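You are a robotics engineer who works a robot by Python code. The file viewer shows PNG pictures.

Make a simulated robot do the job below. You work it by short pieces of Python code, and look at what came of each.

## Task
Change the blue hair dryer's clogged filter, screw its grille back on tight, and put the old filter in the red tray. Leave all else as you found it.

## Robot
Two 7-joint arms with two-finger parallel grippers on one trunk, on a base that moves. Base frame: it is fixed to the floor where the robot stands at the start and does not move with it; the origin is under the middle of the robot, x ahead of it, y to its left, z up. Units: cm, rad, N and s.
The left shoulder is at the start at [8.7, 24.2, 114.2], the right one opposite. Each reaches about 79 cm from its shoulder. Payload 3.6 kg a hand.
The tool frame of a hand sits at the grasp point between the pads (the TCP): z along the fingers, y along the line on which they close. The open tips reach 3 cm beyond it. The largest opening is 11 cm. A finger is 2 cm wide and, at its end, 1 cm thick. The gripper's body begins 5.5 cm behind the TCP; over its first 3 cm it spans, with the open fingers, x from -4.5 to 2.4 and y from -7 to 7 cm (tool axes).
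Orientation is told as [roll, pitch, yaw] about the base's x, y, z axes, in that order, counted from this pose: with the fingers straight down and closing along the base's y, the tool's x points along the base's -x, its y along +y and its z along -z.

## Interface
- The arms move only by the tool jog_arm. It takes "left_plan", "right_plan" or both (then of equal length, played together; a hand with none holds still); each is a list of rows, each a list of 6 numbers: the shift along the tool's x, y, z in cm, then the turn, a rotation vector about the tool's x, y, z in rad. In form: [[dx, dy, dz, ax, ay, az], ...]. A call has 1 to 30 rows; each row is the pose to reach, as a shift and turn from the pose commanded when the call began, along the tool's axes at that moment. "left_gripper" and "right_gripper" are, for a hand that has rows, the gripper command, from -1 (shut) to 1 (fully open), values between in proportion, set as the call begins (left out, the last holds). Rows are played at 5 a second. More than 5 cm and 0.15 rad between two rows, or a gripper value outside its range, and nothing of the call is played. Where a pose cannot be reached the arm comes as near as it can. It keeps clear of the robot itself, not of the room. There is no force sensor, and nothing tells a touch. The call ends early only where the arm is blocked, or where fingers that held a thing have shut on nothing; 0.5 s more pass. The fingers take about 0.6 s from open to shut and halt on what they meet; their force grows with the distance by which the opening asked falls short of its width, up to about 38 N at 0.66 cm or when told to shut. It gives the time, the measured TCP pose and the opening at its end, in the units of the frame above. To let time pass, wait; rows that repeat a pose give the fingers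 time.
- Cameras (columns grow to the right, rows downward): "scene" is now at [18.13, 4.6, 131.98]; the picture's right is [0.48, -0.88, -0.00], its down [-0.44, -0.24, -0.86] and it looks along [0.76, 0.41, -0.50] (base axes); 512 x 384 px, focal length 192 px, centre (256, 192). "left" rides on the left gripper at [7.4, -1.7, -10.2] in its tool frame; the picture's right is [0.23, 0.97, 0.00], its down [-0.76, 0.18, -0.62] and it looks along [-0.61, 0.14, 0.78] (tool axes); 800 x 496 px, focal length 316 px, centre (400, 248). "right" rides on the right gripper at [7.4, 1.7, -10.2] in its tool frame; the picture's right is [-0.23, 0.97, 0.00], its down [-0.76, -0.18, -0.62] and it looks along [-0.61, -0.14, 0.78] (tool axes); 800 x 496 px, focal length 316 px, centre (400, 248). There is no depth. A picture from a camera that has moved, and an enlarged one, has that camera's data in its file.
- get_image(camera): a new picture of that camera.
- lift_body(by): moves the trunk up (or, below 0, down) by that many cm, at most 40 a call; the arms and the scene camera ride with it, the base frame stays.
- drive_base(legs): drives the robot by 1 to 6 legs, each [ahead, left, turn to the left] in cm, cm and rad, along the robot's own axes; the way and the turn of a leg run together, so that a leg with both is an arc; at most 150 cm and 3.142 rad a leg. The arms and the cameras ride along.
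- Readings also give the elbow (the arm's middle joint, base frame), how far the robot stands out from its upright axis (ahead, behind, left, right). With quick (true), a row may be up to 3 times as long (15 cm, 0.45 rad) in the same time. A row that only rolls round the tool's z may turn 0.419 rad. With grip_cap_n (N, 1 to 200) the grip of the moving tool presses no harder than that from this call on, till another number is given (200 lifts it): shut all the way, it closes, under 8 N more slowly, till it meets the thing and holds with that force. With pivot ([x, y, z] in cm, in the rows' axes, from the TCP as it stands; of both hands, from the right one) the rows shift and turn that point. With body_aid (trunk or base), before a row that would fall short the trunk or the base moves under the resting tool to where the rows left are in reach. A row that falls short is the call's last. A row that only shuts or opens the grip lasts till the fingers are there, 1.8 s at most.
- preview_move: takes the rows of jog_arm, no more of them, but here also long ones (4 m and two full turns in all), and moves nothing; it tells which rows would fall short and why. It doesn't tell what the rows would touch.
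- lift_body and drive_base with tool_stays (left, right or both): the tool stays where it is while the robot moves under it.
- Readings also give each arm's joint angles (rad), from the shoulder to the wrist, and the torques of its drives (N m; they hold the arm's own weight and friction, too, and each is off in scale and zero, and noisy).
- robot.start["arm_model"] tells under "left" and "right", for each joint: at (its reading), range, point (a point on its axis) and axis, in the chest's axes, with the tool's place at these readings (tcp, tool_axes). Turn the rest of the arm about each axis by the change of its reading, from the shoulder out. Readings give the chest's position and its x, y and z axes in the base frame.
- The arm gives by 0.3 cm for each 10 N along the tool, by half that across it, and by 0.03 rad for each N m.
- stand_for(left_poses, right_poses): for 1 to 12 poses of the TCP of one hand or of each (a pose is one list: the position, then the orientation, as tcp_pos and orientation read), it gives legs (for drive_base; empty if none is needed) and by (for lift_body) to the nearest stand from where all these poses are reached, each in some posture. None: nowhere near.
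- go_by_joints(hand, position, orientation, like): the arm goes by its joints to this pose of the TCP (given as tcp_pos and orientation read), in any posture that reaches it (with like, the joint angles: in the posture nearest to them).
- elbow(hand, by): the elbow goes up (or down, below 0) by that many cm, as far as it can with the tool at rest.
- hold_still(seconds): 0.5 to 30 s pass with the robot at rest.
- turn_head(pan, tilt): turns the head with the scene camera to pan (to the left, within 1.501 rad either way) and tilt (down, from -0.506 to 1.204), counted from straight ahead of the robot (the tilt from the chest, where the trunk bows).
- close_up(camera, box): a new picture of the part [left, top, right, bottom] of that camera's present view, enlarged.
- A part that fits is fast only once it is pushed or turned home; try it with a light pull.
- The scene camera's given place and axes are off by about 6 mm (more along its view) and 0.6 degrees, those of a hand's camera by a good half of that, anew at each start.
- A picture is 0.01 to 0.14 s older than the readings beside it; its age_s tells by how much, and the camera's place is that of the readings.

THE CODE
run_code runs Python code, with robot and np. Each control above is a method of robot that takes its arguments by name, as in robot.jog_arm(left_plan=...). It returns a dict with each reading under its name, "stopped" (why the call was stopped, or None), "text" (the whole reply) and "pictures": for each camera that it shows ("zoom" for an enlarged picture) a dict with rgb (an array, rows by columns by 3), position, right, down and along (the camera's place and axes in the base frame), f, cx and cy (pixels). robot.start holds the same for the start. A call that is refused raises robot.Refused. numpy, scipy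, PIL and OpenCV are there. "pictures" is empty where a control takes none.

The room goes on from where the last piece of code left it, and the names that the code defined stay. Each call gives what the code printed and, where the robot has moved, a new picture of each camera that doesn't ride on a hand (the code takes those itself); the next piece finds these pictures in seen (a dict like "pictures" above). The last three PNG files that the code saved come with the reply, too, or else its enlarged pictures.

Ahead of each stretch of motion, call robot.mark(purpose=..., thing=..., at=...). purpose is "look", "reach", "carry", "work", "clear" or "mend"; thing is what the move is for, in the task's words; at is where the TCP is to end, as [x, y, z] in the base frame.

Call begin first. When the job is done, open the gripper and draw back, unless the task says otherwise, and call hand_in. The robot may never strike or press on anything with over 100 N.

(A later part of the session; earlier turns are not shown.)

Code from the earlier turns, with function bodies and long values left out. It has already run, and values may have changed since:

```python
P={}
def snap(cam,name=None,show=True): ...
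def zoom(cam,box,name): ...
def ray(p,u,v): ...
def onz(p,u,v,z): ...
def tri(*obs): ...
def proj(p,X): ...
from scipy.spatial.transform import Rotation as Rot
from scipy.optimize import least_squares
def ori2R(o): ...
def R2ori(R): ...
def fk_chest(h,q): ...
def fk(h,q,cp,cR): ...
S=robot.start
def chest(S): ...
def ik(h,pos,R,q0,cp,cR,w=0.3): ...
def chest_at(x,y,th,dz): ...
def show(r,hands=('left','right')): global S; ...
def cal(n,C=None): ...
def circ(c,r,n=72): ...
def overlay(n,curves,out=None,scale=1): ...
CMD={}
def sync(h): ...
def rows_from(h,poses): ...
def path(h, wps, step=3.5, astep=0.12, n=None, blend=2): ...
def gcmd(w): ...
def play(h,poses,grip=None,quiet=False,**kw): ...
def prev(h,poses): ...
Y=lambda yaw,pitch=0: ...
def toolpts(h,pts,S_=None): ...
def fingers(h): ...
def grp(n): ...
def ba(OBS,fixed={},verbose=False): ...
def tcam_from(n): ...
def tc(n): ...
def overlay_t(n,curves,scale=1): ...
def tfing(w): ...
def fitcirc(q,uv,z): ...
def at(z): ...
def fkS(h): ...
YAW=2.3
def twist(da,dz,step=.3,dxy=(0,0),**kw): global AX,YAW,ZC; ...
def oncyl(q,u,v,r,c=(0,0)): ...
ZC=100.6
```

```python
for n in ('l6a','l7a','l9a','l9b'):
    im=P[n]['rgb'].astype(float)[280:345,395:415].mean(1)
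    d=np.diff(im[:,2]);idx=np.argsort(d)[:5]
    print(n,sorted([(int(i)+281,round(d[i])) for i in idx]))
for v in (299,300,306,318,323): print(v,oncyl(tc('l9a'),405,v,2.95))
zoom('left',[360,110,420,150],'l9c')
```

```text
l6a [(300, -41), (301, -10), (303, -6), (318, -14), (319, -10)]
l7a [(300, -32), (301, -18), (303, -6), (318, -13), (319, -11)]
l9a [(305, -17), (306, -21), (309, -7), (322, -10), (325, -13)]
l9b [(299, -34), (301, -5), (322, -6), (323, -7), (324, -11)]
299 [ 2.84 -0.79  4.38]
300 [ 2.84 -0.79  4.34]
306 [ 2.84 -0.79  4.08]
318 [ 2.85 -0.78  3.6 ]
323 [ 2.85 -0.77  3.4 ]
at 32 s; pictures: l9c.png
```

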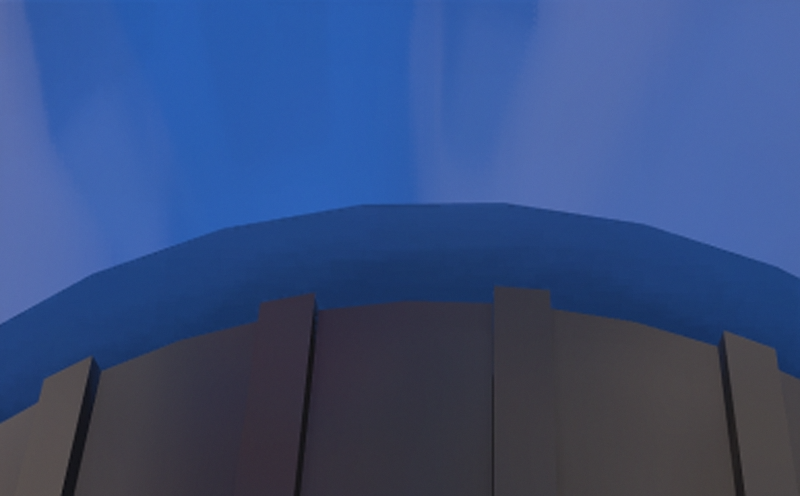

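```python
ZC=100.92;AX=np.array([69.65,33.05])
play('left',[(at(ZC),Y(YAW))],grip=gcmd(7.6))
twist(-4.71,-0.02,step=.4)
play('left',[(at(ZC),Y(YAW))],grip=-1);print(fkS('left'))
def gap(n):
    zoom('left',[300,30,480,190],n)
    im=P[n]['rgb'].astype(float)[250:345,395:415].mean(1)
    d=np.diff(im[:,2]);idx=np.argsort(d)[:5]
    print(n,sorted([(int(i)+251,round(d[i])) for i in idx]))
gap('l10a')
twist(2.0,0.33)
gap('l10b');zoom('scene',[220,160,280,205],'s10b')
```

```text
t 33.0 stopped None base [22.34, 17.82, 0.206]
left [69.69, 33.09, 101.11] [0.004, -0.002, 1.297] w 7.6 
   q [2.349, 0.211, -2.162, 1.634, 2.562, -1.375, 2.601] 
   tq [11.47, 2.99, 4.34, -4.21, -0.11, 0.09, -0.04]
t 36.3 stopped None base [22.34, 17.82, 0.206]
left [69.84, 33.07, 100.85] [-0.001, 0.0, 2.869] w 7.6 
   q [1.614, 0.293, -1.201, 1.635, 2.393, -2.452, -1.375] 
   tq [13.13, -0.96, 5.35, 1.21, -0.08, 0.11, 0.05]
cmd [ 69.65  33.05 100.9 ] 2.87 (array([ 69.6 ,  32.88, 100.98]), [-0.002, -0.0, 2.869])
t 37.2 stopped None base [22.34, 17.82, 0.206]
left [69.82, 33.07, 100.9] [-0.001, -0.002, 2.867] w 5.82 
   q [1.616, 0.293, -1.203, 1.632, 2.396, -2.452, -1.379] 
   tq [12.44, -0.61, 4.99, 1.25, -0.11, 0.05, 0.0]
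(array([ 69.59,  32.91, 101.  ]), [-0.002, -0.003, 2.867])
l10a [(304, -8), (316, -7), (320, -7), (321, -9), (327, -7)]
t 39.4 stopped None base [22.34, 17.82, 0.206]
left [69.68, 33.15, 101.02] [0.004, 0.007, -1.412] w 5.82 
   q [1.957, 0.344, -1.635, 1.639, 2.361, -1.904, 0.286] 
   tq [14.82, 1.48, 7.25, -1.65, 0.05, 0.25, 0.02]
cmd [ 69.65  33.05 101.23] -1.413 (array([ 69.59,  33.11, 101.23]), [0.005, 0.007, -1.411])
l10b [(300, -9), (301, -25), (304, -4), (327, -8), (329, -12)]
at 39 s; pictures: scene, l10a.png, l10b.png, s10b.png
```

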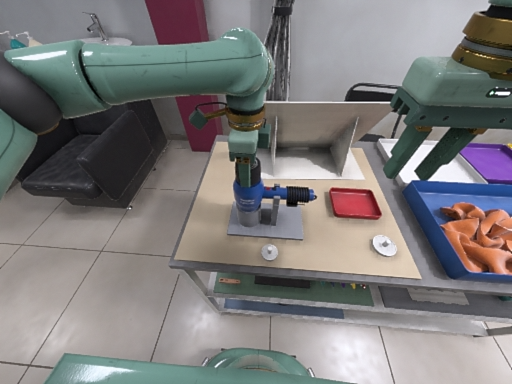

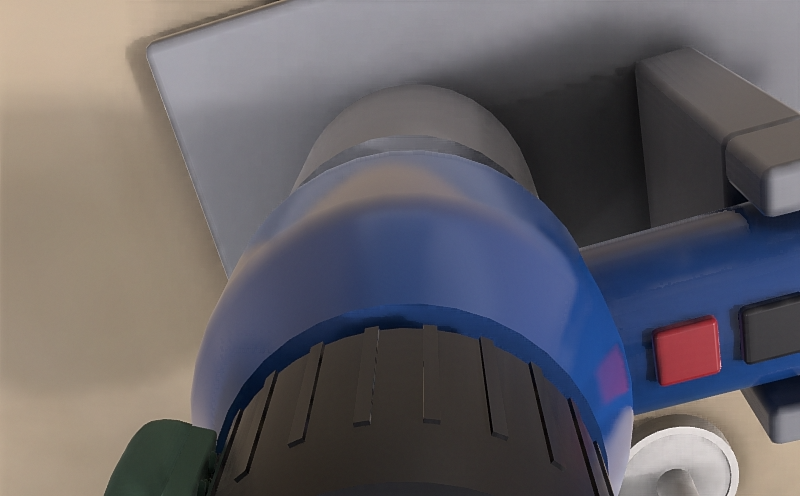

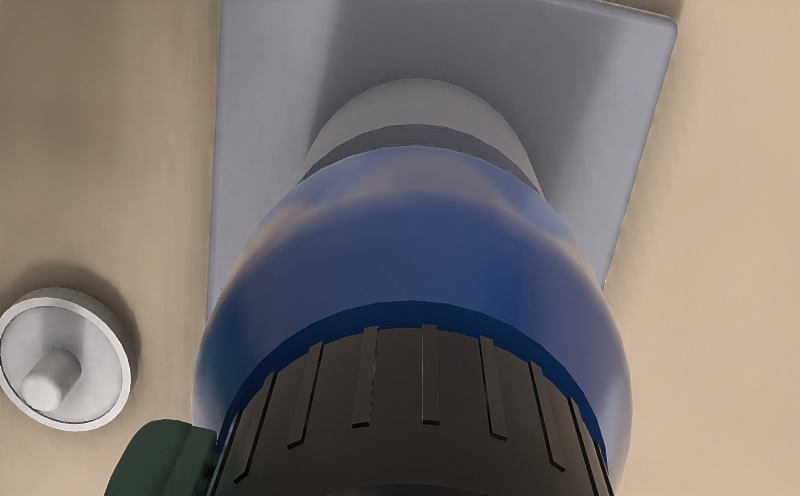

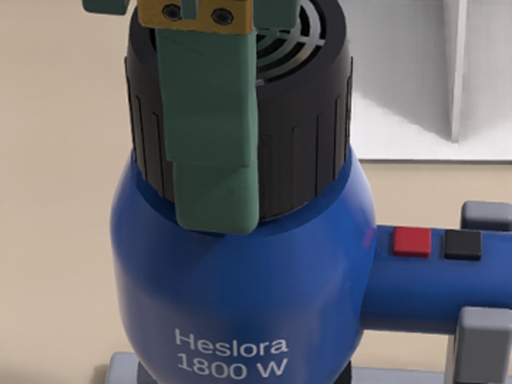

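```python
twist(2.95,0.25)
gap('l11b');zoom('scene',[220,160,280,205],'s11b')
```

```text
t 42.1 stopped None base [22.34, 17.82, 0.206]
left [69.54, 33.12, 101.29] [0.005, -0.01, 1.537] w 5.82 
   q [2.396, 0.18, -2.218, 1.63, 2.615, -1.333, 2.787] 
   tq [14.62, 3.73, 5.51, -6.95, -0.24, 0.23, -0.02]
cmd [ 69.65  33.05 101.48] 1.537 (array([ 69.55,  33.02, 101.4 ]), [0.005, -0.007, 1.537])
l11b [(297, -15), (298, -24), (299, -7), (328, -17), (329, -13)]
at 42 s; pictures: scene, l11b.png, s11b.png
```

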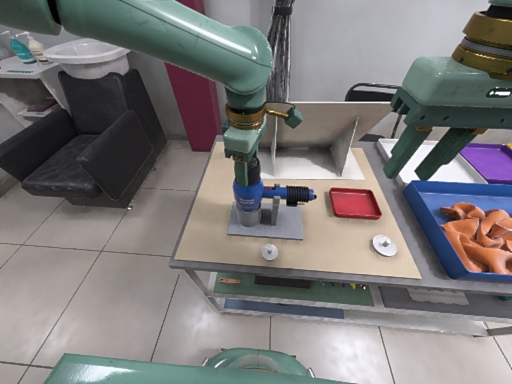

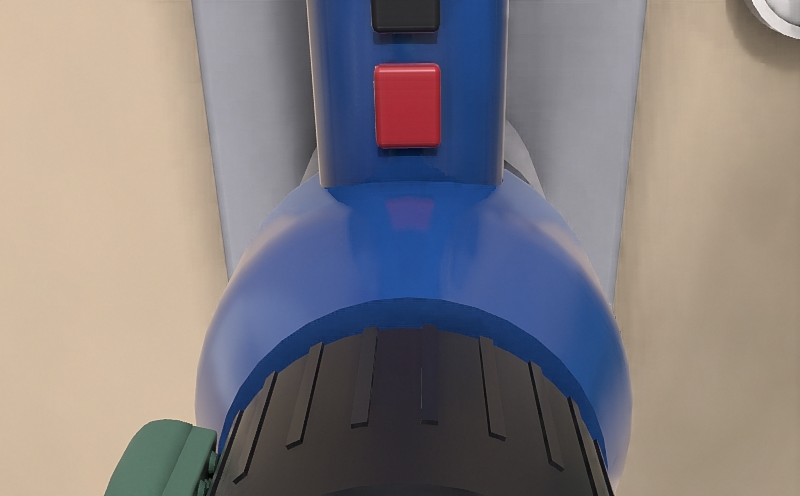

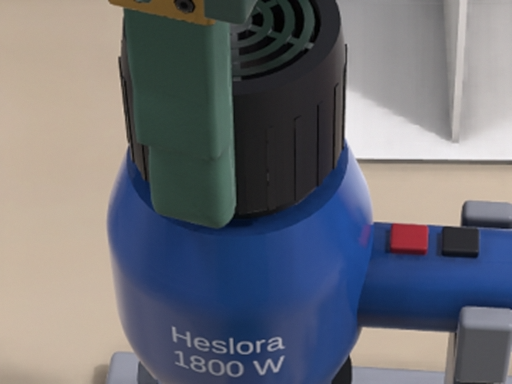

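```python
ZC=101.22;AX=np.array([69.65,33.05])
play('left',[(at(ZC),Y(YAW))],grip=gcmd(7.6))
twist(-5.5,0.0,step=.4)
play('left',[(at(ZC),Y(YAW))],grip=-1);print(fkS('left'))
gap('l12a')
twist(3.2,0.40)
gap('l12b');zoom('scene',[220,160,280,205],'s12b')
```

```text
t 42.9 stopped None base [22.34, 17.82, 0.206]
left [69.53, 33.1, 101.24] [0.002, 0.0, 1.536] w 7.61 
   q [2.393, 0.185, -2.217, 1.632, 2.609, -1.326, 2.784] 
   tq [11.83, 3.18, 4.0, -4.29, -0.09, 0.06, -0.03]
t 46.6 stopped None base [22.34, 17.82, 0.206]
left [69.55, 33.08, 101.28] [-0.002, -0.001, 2.314] w 7.61 
   q [1.646, 0.3, -1.229, 1.634, 2.396, -2.414, -1.955] 
   tq [12.13, -0.63, 5.43, 1.07, -0.03, -0.05, 0.0]
cmd [ 69.65  33.05 101.22] 2.32 (array([ 69.54,  32.99, 101.38]), [-0.002, -0.002, 2.312])
t 47.5 stopped None base [22.34, 17.82, 0.206]
left [69.53, 33.08, 101.25] [-0.001, -0.002, 2.321] w 5.81 
   q [1.648, 0.3, -1.232, 1.634, 2.395, -2.41, -1.948] 
   tq [13.03, -0.75, 5.66, 1.27, 0.07, 0.06, -0.08]
(array([ 69.54,  32.98, 101.37]), [-0.002, -0.002, 2.321])
l12a [(295, -41), (322, -7), (323, -5), (324, -7), (326, -11)]
t 50.5 stopped None base [22.34, 17.82, 0.206]
left [69.58, 32.98, 101.62] [0.001, 0.006, -0.763] w 5.81 
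   q [2.171, 0.302, -1.899, 1.627, 2.45, -1.639, 0.744] 
   tq [11.77, 1.0, 5.37, -3.41, -0.1, 0.09, -0.07]
cmd [ 69.65  33.05 101.62] -0.763 (array([ 69.59,  33.07, 101.76]), [0.002, 0.005, -0.763])
l12b [(280, -6), (281, -20), (319, -16), (320, -14), (325, -6)]
at 51 s; pictures: scene, l12a.png, l12b.png, s12b.png
```

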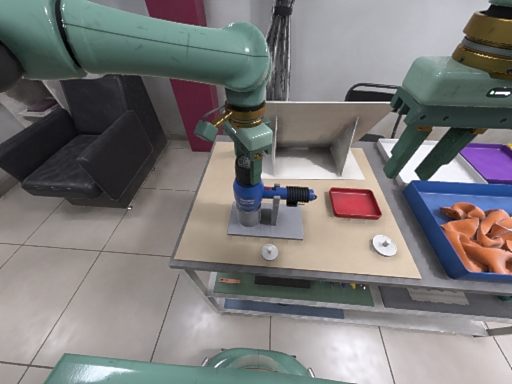

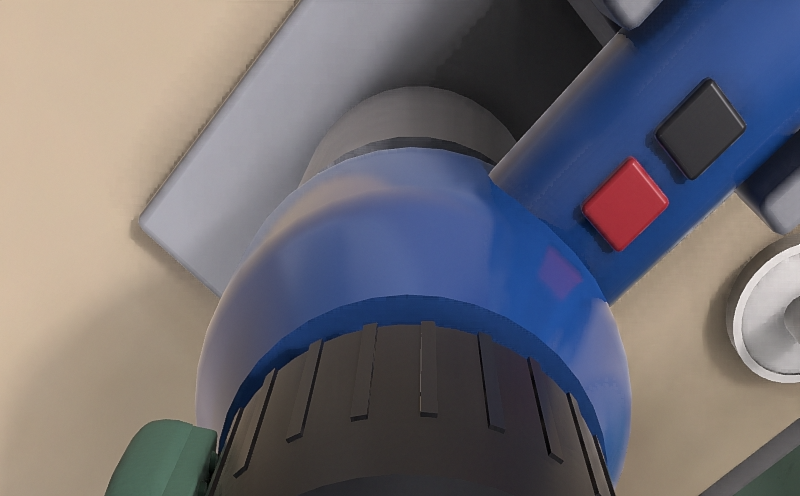

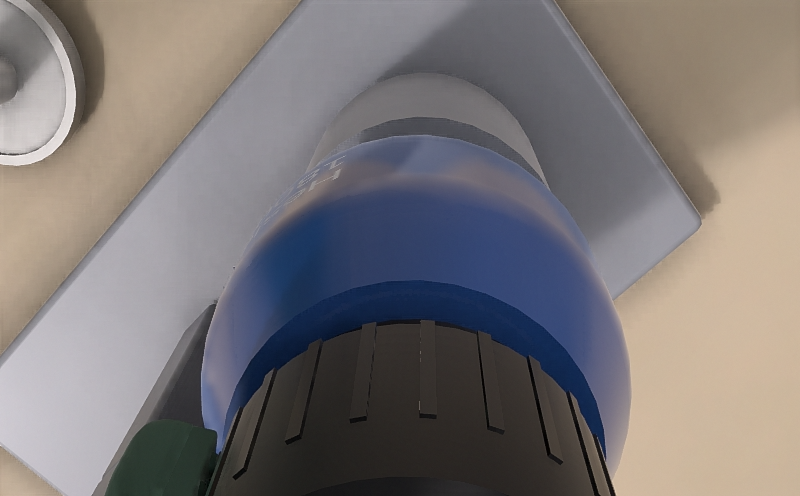

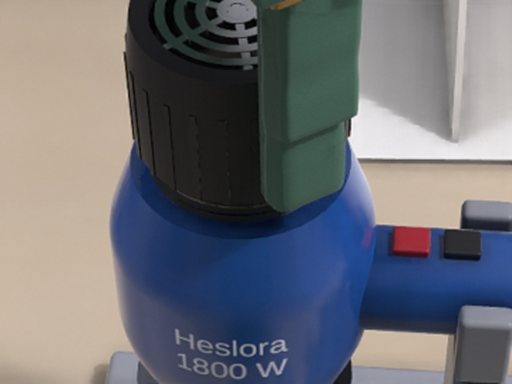

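```python
FREE=dict(yaw=YAW,z=ZC,ax=AX.copy())
robot.mark(purpose='carry',thing="the hair dryer's grille, off the dryer",at=[69.65,33.05,107.5])
play('left',[(at(ZC+d),Y(YAW)) for d in (.3,.9,1.8,3.0,4.4,5.4,5.9)])
snap('left','l13');zoom('scene',[220,150,280,195],'s13b');zoom('left',[300,0,480,160],'l13a')
```

```text
t 52.2 stopped None base [22.34, 17.82, 0.206]
left [69.61, 33.07, 107.52] [0.002, 0.003, -0.768] w 5.77 
   q [2.274, 0.295, -1.864, 1.566, 2.606, -1.758, 0.742] 
   tq [11.56, 1.09, 5.21, -4.26, 0.01, -0.01, -0.06]
at 52 s; pictures: scene, l13.png, s13b.png, l13a.png
```

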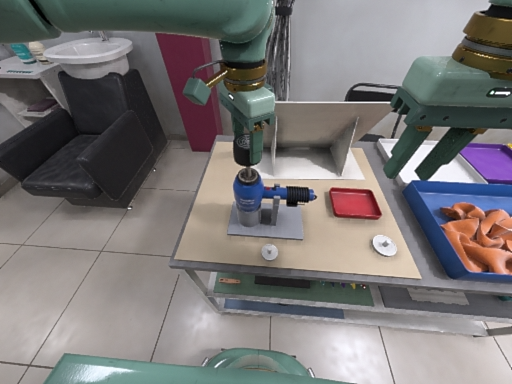

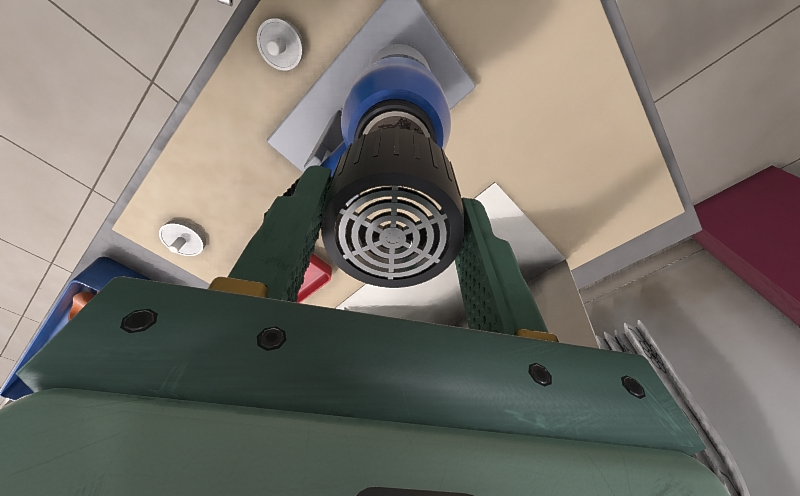

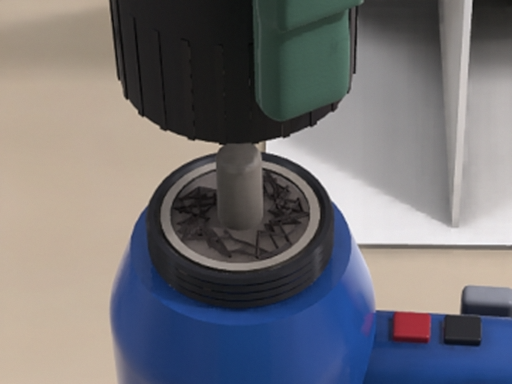

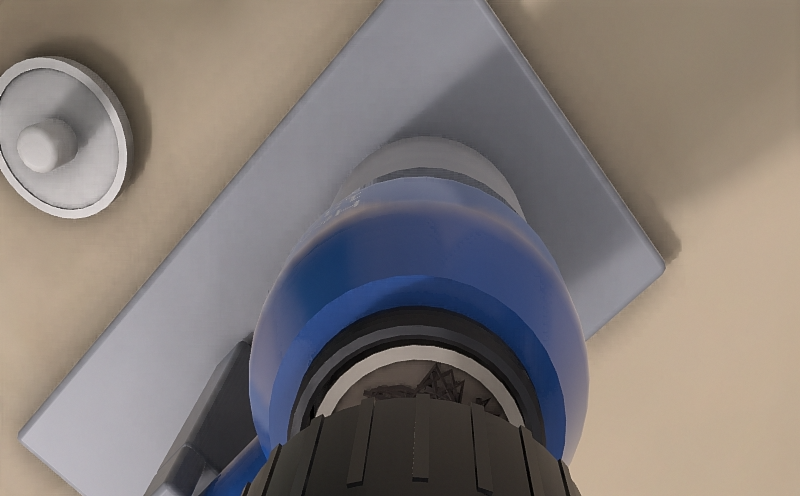

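```python
zoom('left',[260,120,500,320],'l13b')
q=cal('s13b')
for z in (97.5,97.8,98.1): print(z,fitcirc(q,[(160,215),(320,215),(240,270),(185,252),(300,250),(190,171),(295,175)],z), fitcirc(q,[(147,213),(333,213),(240,279)],z))
print(oncyl(q,240,230,.65,AX),[onz(q,239,152,z) for z in (99.7,100,100.3)])
q=cal('l2b');print([fitcirc(q,[(526,300),(731,245),(652,161),(606,395),(560,200),(700,335)],z) for z in (79.4,79.7)])
```

```text
97.5 (array([69.99, 33.19,  2.21]), np.float64(0.077)) (array([70.01, 33.2 ,  2.6 ]), np.float64(0.0))
97.8 (array([69.7 , 33.09,  2.19]), np.float64(0.076)) (array([69.72, 33.1 ,  2.58]), np.float64(0.0))
98.1 (array([69.41, 32.98,  2.17]), np.float64(0.075)) (array([69.43, 33.  ,  2.55]), np.float64(0.0))
[69.02 32.88 97.81] [array([70.06, 33.17, 99.7 ]), array([ 69.74,  33.06, 100.  ]), array([ 69.43,  32.95, 100.3 ])]
[(array([60.53, 24.71,  2.23]), np.float64(0.055)), (array([60.62, 24.73,  2.22]), np.float64(0.055))]
at 52 s; pictures: l13b.png
```

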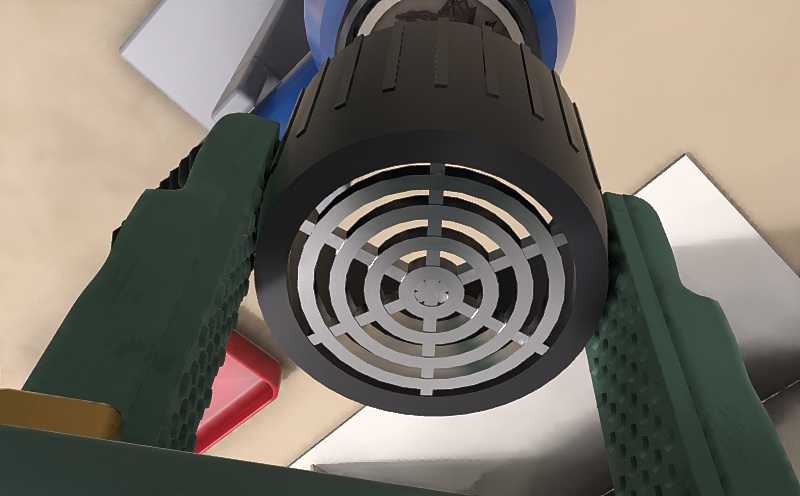

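```python
def fit_spokes(n,uv,c,r=None):
    # uv: 6 spoke ends in order, c: centre
    q=tc(n)
    def model(x):
        rr=r or x[6]
        R=Rot.from_rotvec([x[3],x[4],0]).as_matrix();a=x[5]+np.arange(6)*np.pi/3
        return np.r_[np.c_[rr*np.cos(a),rr*np.sin(a),np.zeros(6)],[[0,0,0]]]@R.T+x[:3]
    p0=onz(q,*uv[0],-.5)
    s=least_squares(lambda x:np.r_[(proj(q,model(x))-np.array(uv+[c])).ravel(),(x[6]-2.3)*1],[0,0,-.5,0,0,np.arctan2(p0[1],p0[0]),2.3])
    print(n,s.x[:3],np.degrees(s.x[3:6]),np.abs(s.fun).max().round(1));return s.x
fit_spokes('l8b',[(404,196),(556,245),(573,368),(457,433),(325,400),(283,286)],(433,329),2.3)
fit_spokes('l8a',[(493,202),(590,308),(525,413),(389,429),(286,347),(327,227)],(435,328),2.3)
fit_spokes('l3a',[(478,40),(567,138),(508,235),(384,250),(289,174),(326,62)],(424,157),2.3)
fit_spokes('l2a',[(470,92),(592,247),(519,411),(346,439),(220,307),(276,126)],(404,277),2.3)
fit_spokes('l13b',[(437,163),(566,238),(546,351),(426,396),(311,341),(303,225)],(431,292),2.3)
overlay_t('l13b',[circ([0,0,.2],2.8),circ([0,0,4.35],2.85)])
zoom('scene',[220,120,280,180],'s13c')
```

```text
l8b [-0.12  0.02 -0.52] [  0.17  -1.32 -23.03] 2.5
l8a [-0.04  0.03 -0.6 ] [-0.4  -0.7   7.07] 1.1
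l3a [ 0.06 -0.1  -0.6 ] [-0.52 -1.08  7.18] 1.3
l2a [-0.04 -0.29  8.98] [-0.46 -1.15  7.11] 1.4
l13b [-0.13 -0.02  0.4 ] [ -0.58  -0.06 -10.39] 0.8
at 52 s; pictures: l13b_o.png, s13c.png
```

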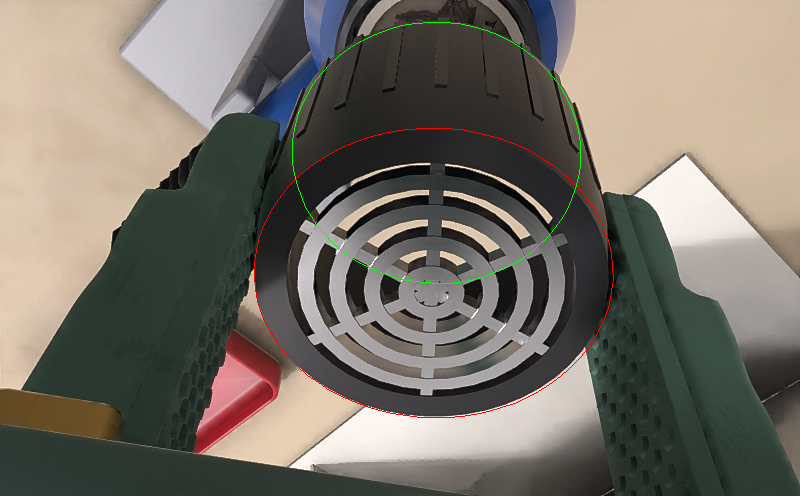

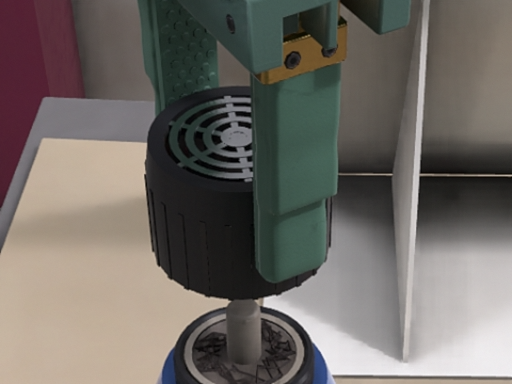

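```python
def play2(L,R,lg=None,rg=None,**kw):
    a=dict(left_plan=rows_from('left',L),right_plan=rows_from('right',R))
    if lg is not None:a['left_gripper']=lg
    if rg is not None:a['right_gripper']=rg
    r=robot.jog_arm(**a,**kw);CMD['left']=L[-1];CMD['right']=R[-1];show(r)
    if r['stopped'] or 'short' in r['text']: print(r['text'])
L=path('left',[([68,55,109],Y(YAW))],n=8);L=L+[L[-1]]*3
R=path('right',[([68,26,109],Y(0.2)),([69.7,33.08,105.5],Y(0.2))],n=11)
t=robot.preview_move(left_plan=rows_from('left',L),right_plan=rows_from('right',R))['text'];print(t)
if 'every row' in t:
    robot.mark(purpose='reach',thing="the clogged filter",at=[69.7,33.08,101.1])
    play2(L,R)
    print(fkS('right'))
    zoom('left',[260,120,500,320],'l14b');zoom('right',[300,110,520,250],'r14');zoom('scene',[220,140,280,195],'s14')
```

```text
every row is in reach
t 54.9 stopped None base [22.34, 17.82, 0.206]
left [67.98, 55.06, 109.14] [0.002, 0.003, -0.768] w 5.77 
   q [2.321, 0.796, -1.934, 1.613, 2.597, -1.969, 0.428] 
   tq [10.68, -4.18, 5.08, -2.73, -0.06, 0.02, -0.06]
right [69.85, 32.93, 105.42] [0.001, 0.003, 0.204] w 3.2 
   q [2.131, 0.005, -1.745, 1.302, -1.744, 1.833, -2.468] 
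   tq [14.74, 3.55, 6.79, -2.63, -0.12, -0.24, -0.24]
(array([ 69.71,  32.99, 105.51]), [-0.001, 0.001, 0.205])
at 55 s; pictures: scene, l14b.png, r14.png, s14.png
```

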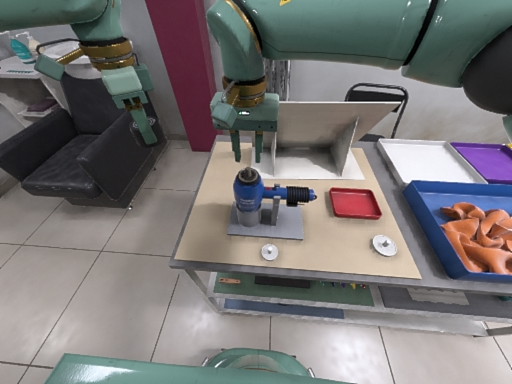

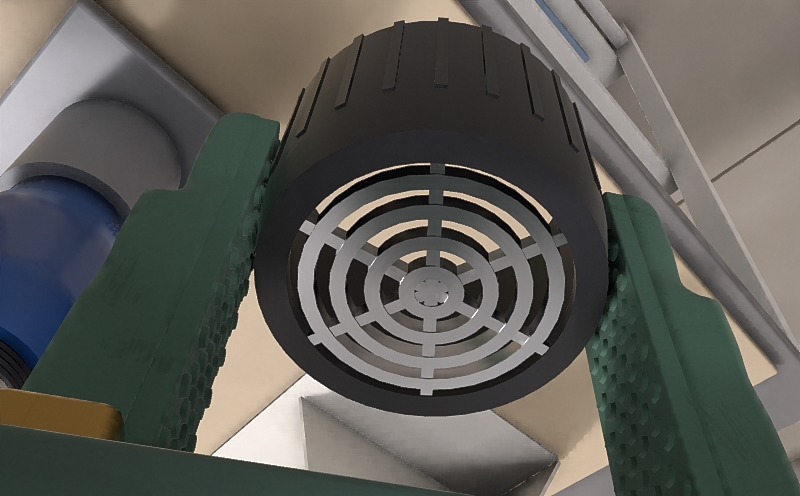

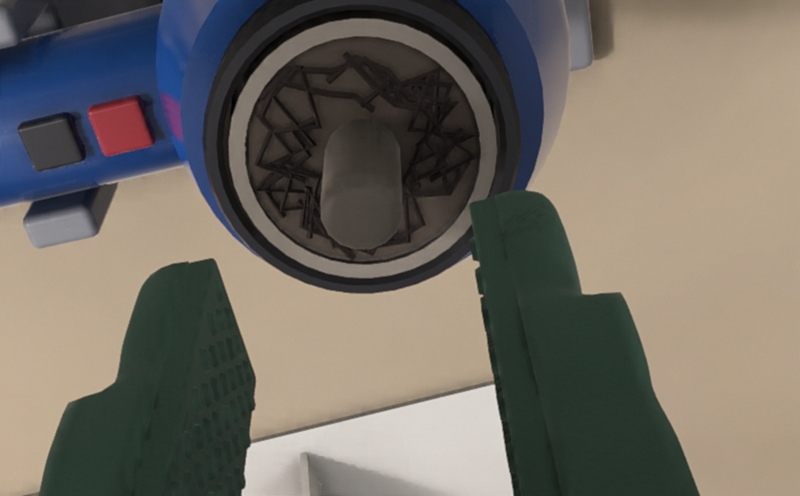

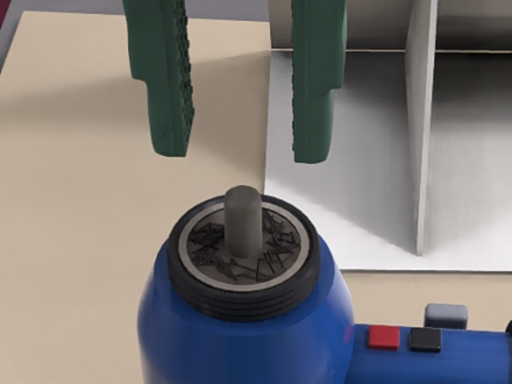

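```python
from scipy.ndimage import map_coordinates,gaussian_filter
def edgepts(n,q,c,r,sign=-1,span=.2,angs=None):
    im=gaussian_filter(P[n]['rgb'].astype(float).mean(2),1.0);out=[]
    for a in (np.linspace(0,2*np.pi,48,endpoint=False) if angs is None else angs):
        rr=np.linspace(r-span,r+span,61);X=np.c_[c[0]+rr*np.cos(a),c[1]+rr*np.sin(a),np.full(61,c[2])]
        uv=proj(q,X)
        if uv.min()<1 or uv[:,0].max()>im.shape[1]-2 or uv[:,1].max()>im.shape[0]-2: continue
        g_=np.gradient(map_coordinates(im,[uv[:,1]-.5,uv[:,0]-.5],order=1))*sign;i=np.argmax(g_)
        out.append((*uv[i],g_[i]))
    out=np.array(out);return out[out[:,2]>.35*np.median(out[:,2])][:,:2]
def fitring(q,uv,z):
    p=np.array([onz(q,u,v,z) for u,v in uv])[:,:2]
    s=least_squares(lambda x:np.linalg.norm(p-x[:2],axis=1)-x[2],np.r_[p.mean(0),2],loss='cauchy',f_scale=.02);return s.x.round(3).tolist(),np.median(np.abs(s.fun)).round(3)
q=tc('r14')
c0,_=fitcirc(q,[(229,150),(360,19),(496,150),(360,278)],7.7);print(c0)
uv=edgepts('r14',q,[*c0[:2],7.7],c0[2],span=.1)
for z in (7.4,7.7,8.0): print(z,fitring(q,uv,z),onz(q,362,209,z-2.2))
print('world',[fitring(cal('r14'),uv,z) for z in (97.6,97.8,98)])
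q=cal('s14');uv2=edgepts('s14',q,[69.7,33.09,97.8],2.2,span=.15);print([fitring(q,uv2,z) for z in (97.6,97.8,98)])
q=cal('r1b');uv2=edgepts('r1b',q,[60.62,24.7,79.7],2.2,span=.25);print([fitring(q,uv2,z) for z in (79.5,79.7)])
overlay_t('r14',tfing(3.2)+[circ([0,0,7.7],2.2),circ([0,0,5.5],.6)])
print([onz(cal('r2a'),u,v,80.9).round(1) for u,v in [(372,165),(425,430),(0,262)]],[onz(cal('s1'),u,v,80.9).round(1) for u,v in [(329.5,188),(371,189.5),(382,216),(334,213)]])
```

```text
[-0.07  0.08  2.2 ]
7.4 ([0.049, 0.112, 2.17], np.float64(0.003)) [0.17 0.13 5.2 ]
7.7 ([-0.069, 0.085, 2.207], np.float64(0.003)) [0.04 0.1  5.5 ]
8.0 ([-0.188, 0.058, 2.244], np.float64(0.003)) [-0.1   0.07  5.8 ]
world [([69.945, 32.975, 2.246], np.float64(0.003)), ([69.864, 32.977, 2.222], np.float64(0.003)), ([69.783, 32.979, 2.197], np.float64(0.003))]
[([69.87, 33.131, 2.221], np.float64(0.009)), ([69.675, 33.062, 2.207], np.float64(0.009)), ([69.481, 32.994, 2.193], np.float64(0.009))]
[([60.804, 24.704, 2.216], np.float64(0.005)), ([60.781, 24.712, 2.207], np.float64(0.005))]
[array([76.7,  8.5, 80.9]), array([87.8, 10.3, 80.9]), array([80.1, -4.7, 80.9])] [array([87.7, 10.4, 80.9]), array([90.9, -3.1, 80.9]), array([80.4, -5.3, 80.9]), array([77.5,  8.7, 80.9])]
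at 55 s; pictures: r14_o.png
```

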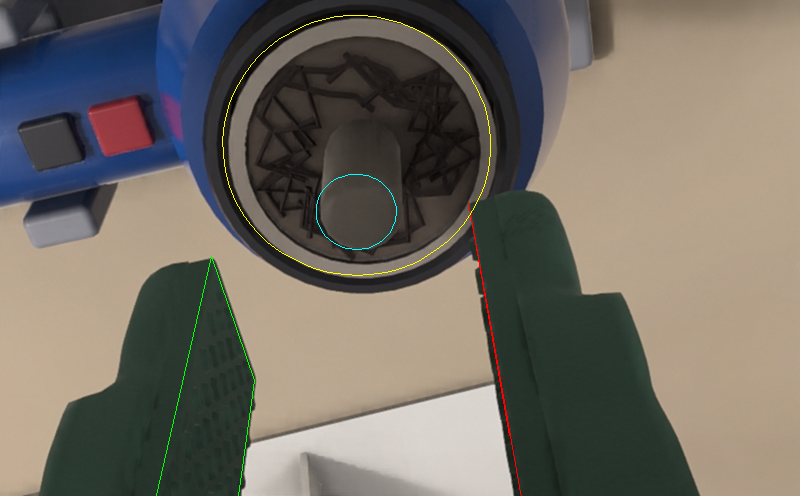

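```python
CMD['right']=(np.array([69.65,32.98,105.5]),Y(0.2))
FX=np.array([69.70,33.08]);ft=lambda z:np.r_[FX,z]
play('right',path('right',[(ft(101.1),Y(0.2))],step=2.0),grip=gcmd(2.6));print(fkS('right'))
zoom('right',[300,130,520,270],'r15a')
play('right',[(ft(101.1),Y(0.2))],grip=-1,grip_cap_n=20);print(fkS('right'))
zoom('right',[300,130,520,270],'r15b')
robot.mark(purpose='carry',thing="the clogged filter, to the red tray",at=[84,2.5,83.2])
play('right',[(ft(101.1+d),Y(0.2)) for d in (.2,.5,.8)]);print(fkS('right'))
zoom('right',[300,130,520,270],'r15c');zoom('scene',[220,150,280,195],'s15')
```

```text
t 56.3 stopped None base [22.34, 17.82, 0.206]
right [69.8, 33.12, 101.11] [0.001, 0.003, 0.204] w 2.62 
   q [2.053, 0.007, -1.77, 1.339, -1.777, 1.751, -2.4] 
   tq [13.88, 3.11, 6.63, -2.19, -0.21, -0.11, -0.24]
(array([ 69.67,  33.18, 101.27]), [0.0, 0.001, 0.205])
t 57.7 stopped None base [22.34, 17.82, 0.206]
right [69.81, 33.15, 101.09] [0.003, 0.004, 0.198] w 1.11 
   q [2.049, 0.009, -1.77, 1.339, -1.777, 1.749, -2.395] 
   tq [14.72, 2.71, 6.52, -2.78, -0.04, -0.11, -0.26]
(array([ 69.71,  33.13, 101.11]), [0.002, 0.004, 0.199])
t 59.5 stopped None base [22.34, 17.82, 0.206]
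right [69.7, 33.22, 101.95] [0.002, -0.003, 0.201] w 1.11 
   q [2.068, 0.009, -1.765, 1.342, -1.773, 1.759, -2.398] 
   tq [15.74, 2.99, 7.05, -2.94, -0.05, -0.14, -0.28]
(array([ 69.63,  33.16, 102.  ]), [0.001, -0.004, 0.201])
at 60 s; pictures: scene, r15b.png, r15c.png, s15.png
```

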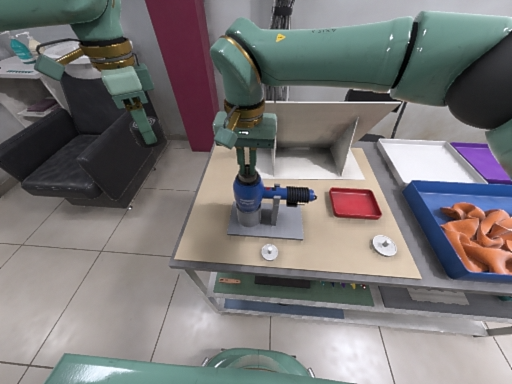

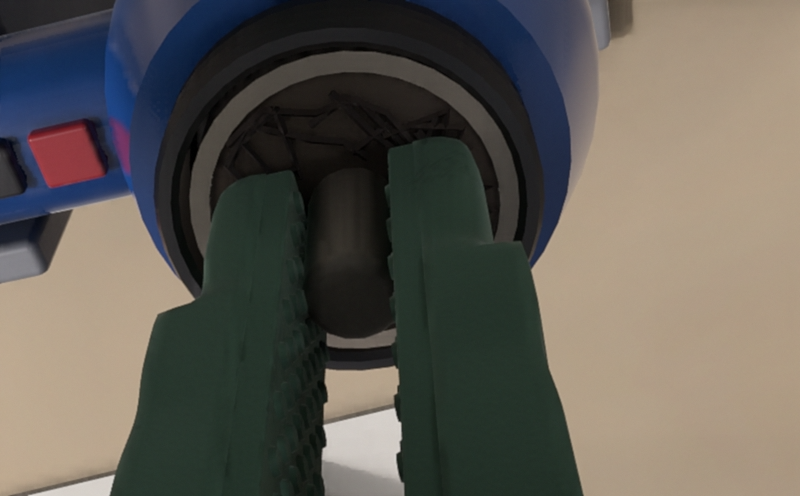

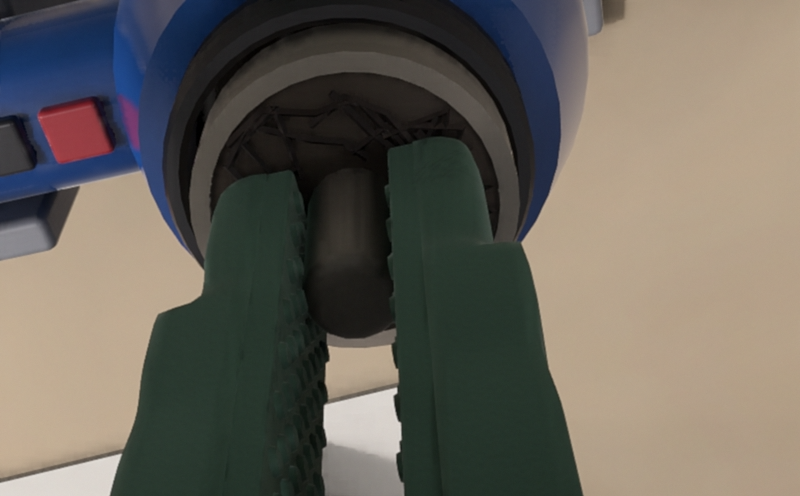

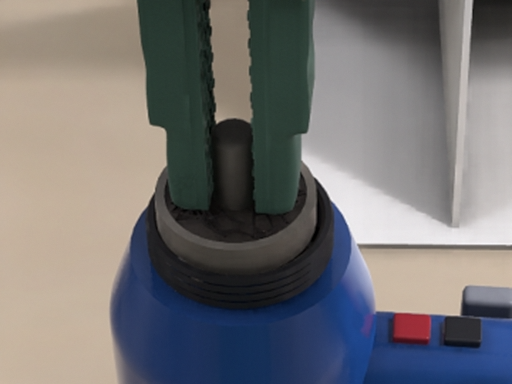

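```python
Pth=[(ft(102.6),Y(0.2)),(ft(103.8),Y(0.2))]
keep=CMD['right'];CMD['right']=Pth[-1]
Pth+=path('right',[([70.5,31.5,105],Y(0.2)),([80,11,102],Y(0.2)),([83.2,4.3,96],Y(0.2)),([83.8,2.8,90],Y(0.2)),([83.8,2.8,84.0],Y(0.2))],step=4)
CMD['right']=keep
t=robot.preview_move(right_plan=rows_from('right',Pth))['text'];print(t,len(Pth))
if 'every row' in t:
    play('right',Pth);print(fkS('right'))
    snap('right','r16');zoom('scene',[315,165,405,235],'s16');zoom('scene',[220,150,280,195],'s16b')
```

```text
every row is in reach 16
t 63.2 stopped None base [22.34, 17.82, 0.206]
right [83.83, 2.73, 83.97] [-0.004, 0.005, 0.198] w 1.11 
   q [1.787, 0.686, -1.988, 1.388, -1.873, 1.405, -2.857] 
   tq [16.7, 0.86, 6.95, -1.21, -0.1, -0.25, -0.22]
(array([83.76,  2.73, 84.05]), [-0.004, 0.004, 0.197])
at 63 s; pictures: scene, r16.png, s16.png, s16b.png
```

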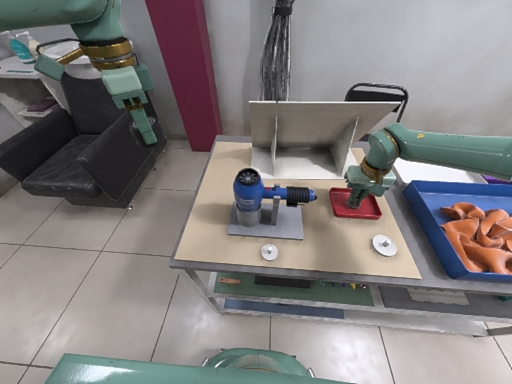

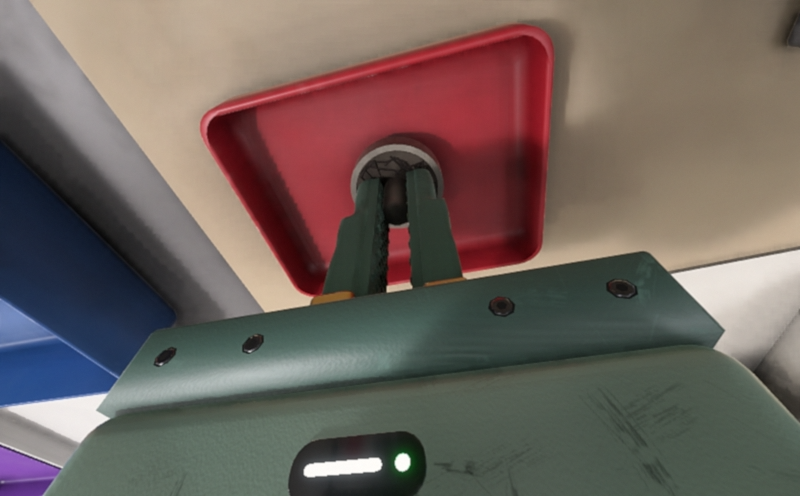

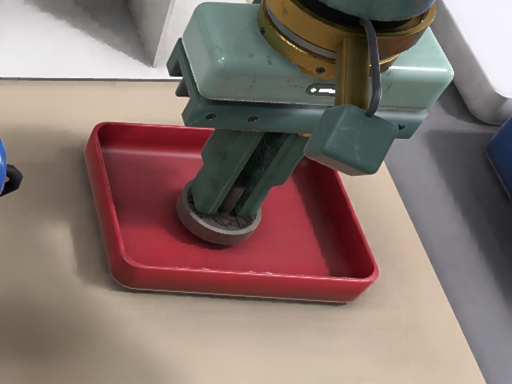

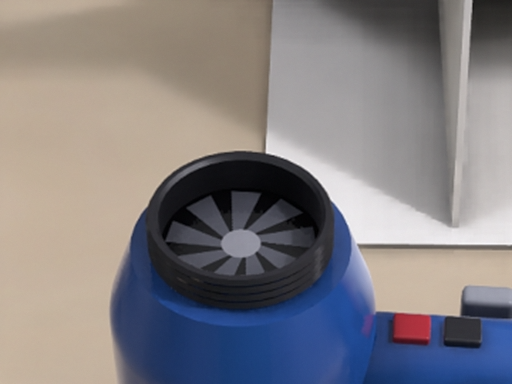

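```python
TU=np.array([np.cos(.2),np.sin(.2),0]);TV=np.array([-np.sin(.2),np.cos(.2),0])
uvz=lambda u,v,z:u*TU+v*TV+[0,0,z]
e=tri((cal('s1a'),391,153),(cal('r2a'),656,195))[0];print('handle end',e,e@TU,e@TV)
play('right',[(np.array([83.8,2.8,z]),Y(0.2)) for z in (83.55,83.25)]);print(fkS('right'))
zoom('right',[300,130,520,270],'r17a')
robot.mark(purpose='clear',thing="the old filter in the red tray",at=[83.8,2.8,87])
play('right',[CMD['right']],grip=gcmd(3.2))
zoom('right',[300,130,520,270],'r17b')
robot.mark(purpose='reach',thing="the new filter",at=[60.65,24.7,83.0])
Pth=[(np.array([83.8,2.8,z]),Y(0.2)) for z in (84.2,86)]
keep=CMD['right'];CMD['right']=Pth[-1]
Pth+=path('right',[([83.2,2.7,87.8],Y(0.2)),(uvz(70,-12.5,89),Y(0.2)),(uvz(65,-7,89),Y(0.2)),(uvz(63.8,2,88.5),Y(0.2)),([60.6,24.7,87.2],Y(0.2))],step=4)
CMD['right']=keep
t=robot.preview_move(right_plan=rows_from('right',Pth))['text'];print(t,len(Pth))
if 'every row' in t and e@TV>-2:
    play('right',Pth);print(fkS('right'))
    zoom('right',[300,110,520,250],'r18');zoom('scene',[215,150,395,285],'s18')
```

```text
handle end [72.76 15.77 91.37] 74.44265955036687 1.000469423907724
t 63.8 stopped None base [22.34, 17.82, 0.206]
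right [83.85, 2.84, 83.42] [-0.004, 0.003, 0.198] w 1.11 
   q [1.773, 0.679, -1.986, 1.375, -1.874, 1.393, -2.857] 
   tq [14.14, -0.21, 6.57, -1.18, 0.03, -0.35, -0.33]
(array([83.87,  2.85, 83.39]), [-0.003, 0.001, 0.198])
t 64.8 stopped None base [22.34, 17.82, 0.206]
right [83.83, 2.83, 83.39] [-0.003, 0.003, 0.198] w 3.19 
   q [1.773, 0.682, -1.986, 1.379, -1.874, 1.391, -2.855] 
   tq [14.14, 0.94, 6.27, -0.81, 0.07, -0.17, -0.27]
every row is in reach 15
t 68.4 stopped None base [22.34, 17.82, 0.206]
right [60.6, 24.67, 87.21] [-0.004, 0.005, 0.198] w 3.19 
   q [1.78, 0.241, -1.852, 1.937, -2.108, 1.56, -1.895] 
   tq [12.99, 1.29, 7.36, -0.04, -0.11, -0.25, -0.27]
(array([60.49, 24.83, 87.11]), [-0.004, 0.004, 0.201])
at 68 s; pictures: scene, r17b.png, r18.png, s18.png
```

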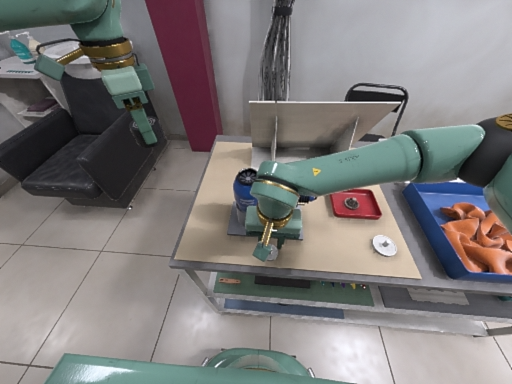

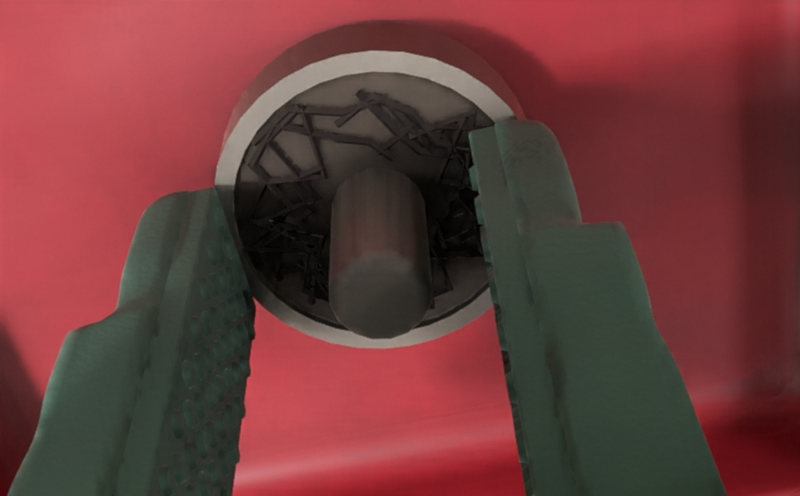

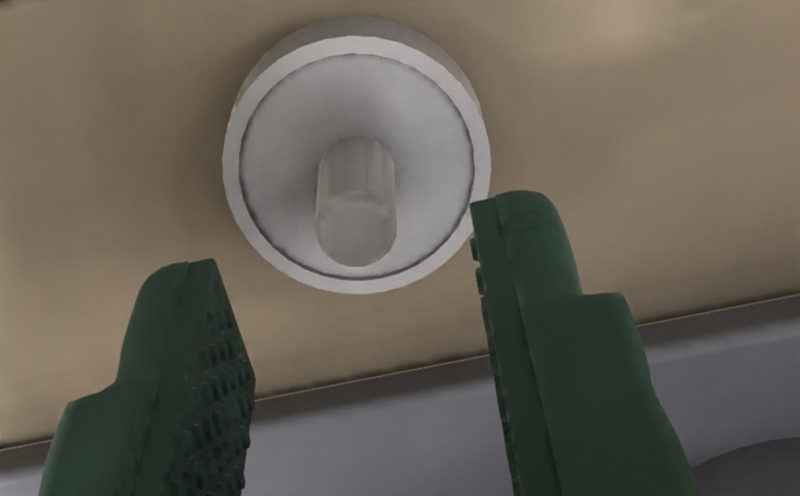

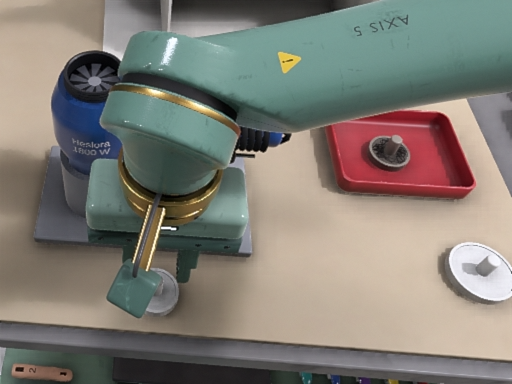

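```python
def ring3(n,pts,z0,r=2.207):
    q=tc(n);c0,_=fitcirc(q,pts,z0);uv=edgepts(n,q,[*c0[:2],z0],c0[2],span=.07)
    z=z0
    for _ in range(4):
        c,e=fitring(q,uv,z);z=q['position'][2]+(z-q['position'][2])*r/c[2]
    c,e=fitring(q,uv,z);print(n,c,round(z,2),e);return np.array([c[0],c[1],z])
n18=ring3('r18',[(222,165),(360,36),(490,165),(357,294)],7.5)
ref=ring3('r17b',[(215,185),(375,51),(375,349),(510,117)],3.3)
ring3('r15b',[(190,200),(355,51),(360,348),(519,190)],3.3)
```

```text
r18 [-0.237, -0.054, 2.207] 7.48 0.003
r17b [-0.07, 0.297, 2.207] 3.28 0.003
r15b [-0.015, -0.017, 2.207] 3.31 0.003
at 68 s; pictures: none, as the robot has not moved
```

```python
p,Rr=CMD['right'];NP=p+Rr@(n18-[0,0,3.3]);print(NP)
play('right',path('right',[(NP,Rr)],step=2.0),grip=gcmd(2.6))
play('right',[CMD['right']],grip=-1);print(fkS('right'))
zoom('right',[300,130,520,270],'r19a')
assert 0.9<S['right_grip_width']<1.4
robot.mark(purpose='carry',thing="the new filter, into the hair dryer",at=[69.7,33.08,101.1])
Pth=path('right',[(np.r_[NP[:2],96],Rr),([62.3,26.1,102],Rr),([65,28.6,105],Rr),([68.5,32,105],Rr),(ft(103.4),Rr)],step=3.5)
t=robot.preview_move(right_plan=rows_from('right',Pth))['text'];print(t,len(Pth))
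if 'every row' in t:
    play('right',Pth);print(fkS('right'))
    zoom('right',[300,110,520,250],'r20');zoom('scene',[220,150,280,195],'s20')
```

```text
[60.84 24.69 83.02]
t 69.7 stopped None base [22.34, 17.82, 0.206]
right [61.0, 24.65, 83.03] [-0.004, 0.005, 0.198] w 2.68 
   q [1.705, 0.227, -1.909, 1.885, -2.166, 1.496, -1.88] 
   tq [13.4, 0.51, 7.25, 0.33, -0.09, -0.2, -0.24]
t 71.0 stopped None base [22.34, 17.82, 0.206]
right [60.98, 24.67, 83.02] [-0.003, 0.001, 0.198] w 1.11 
   q [1.705, 0.227, -1.911, 1.887, -2.171, 1.494, -1.874] 
   tq [13.11, 0.11, 7.33, 0.19, -0.02, -0.21, -0.3]
(array([60.87, 24.69, 83.17]), [-0.003, -0.0, 0.198])
every row is in reach 11
t 73.7 stopped None base [22.34, 17.82, 0.206]
right [69.77, 33.23, 103.48] [-0.005, 0.003, 0.198] w 1.11 
   q [2.072, 0.003, -1.731, 1.314, -1.799, 1.822, -2.436] 
   tq [14.77, 3.29, 7.12, -2.44, -0.11, -0.26, -0.21]
(array([ 69.7 ,  33.26, 103.56]), [-0.003, 0.001, 0.199])
at 74 s; pictures: scene, r19a.png, r20.png, s20.png
```

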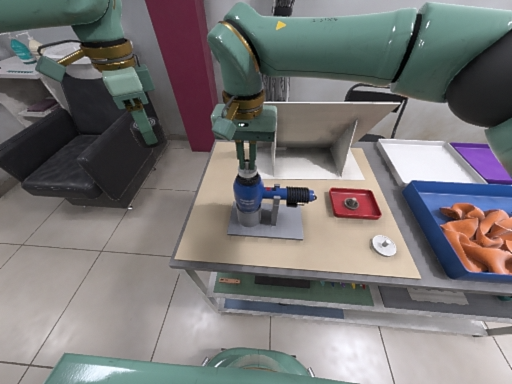

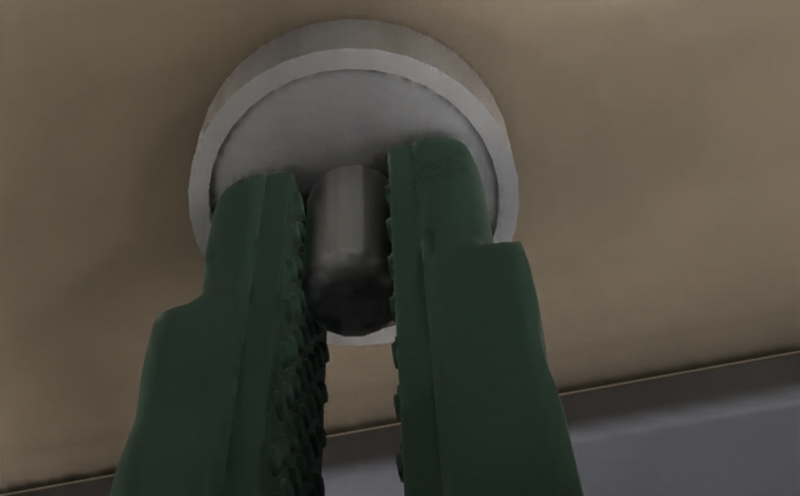

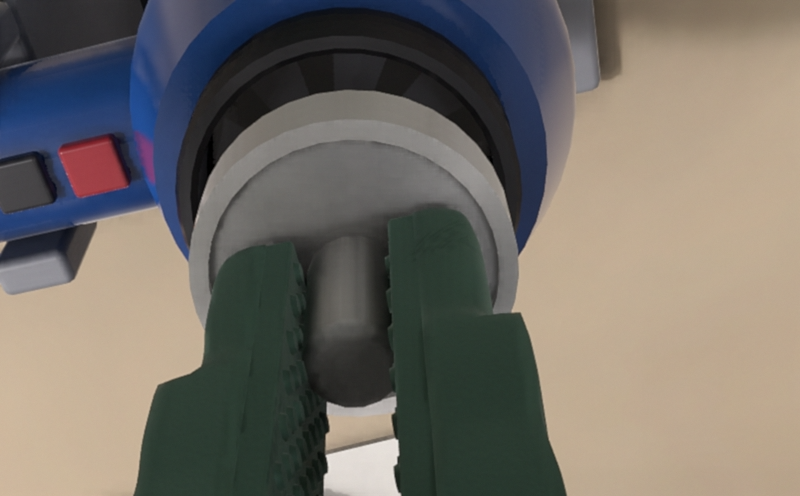

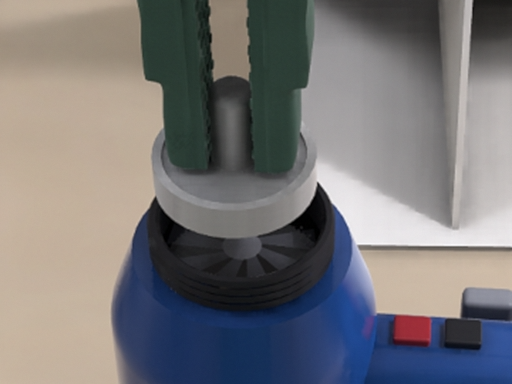

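```python
f20=ring3('r20',[(189,265),(355,119),(360,416),(518,258)],3.3)
q=cal('s20');uv=edgepts('s20',q,[69.65,33.25,100.1],2.2,span=.15,angs=np.r_[np.linspace(1.3,2.1,8),np.linspace(-1.7,-.9,8)]);print('scene filter',fitring(q,uv,100.1))
for n,z,pts in [('r20',5.65,[(177,200),(217,90),(350,35),(470,85),(521,190)]),('r15b',3.35,[(171,215),(355,27),(540,190),(360,370)]),('r14',7.75,[(214,150),(510,140),(360,293),(360,3)])]:
    print(n,fitcirc(tc(n),pts,z))
overlay_t('r20',[circ([0,0,5.6],2.55),circ([0,0,5.6],2.35),circ([0,0,6.9],3.2)],scale=2)
overlay_t('r15b',[circ([0,0,3.3],2.55),circ([0,0,3.3],2.35),circ([0,0,4.6],3.2)],scale=2)
overlay('s20',[circ([69.68,33.07,97.8],2.57),circ([69.68,33.07,97.8],2.35),circ([69.68,33.07,100.1],2.2)],scale=2)
```

```text
r20 [0.048, -0.013, 2.207] 3.23 0.005
scene filter ([69.759, 33.33, 2.201], np.float64(0.053))
r20 (array([-0.04, -0.13,  2.58]), np.float64(0.016))
r15b (array([-0.09, -0.02,  2.52]), np.float64(0.041))
r14 (array([-0.12,  0.06,  2.46]), np.float64(0.015))
at 74 s; pictures: r20_o.png, r15b_o.png, s20_o.png
```

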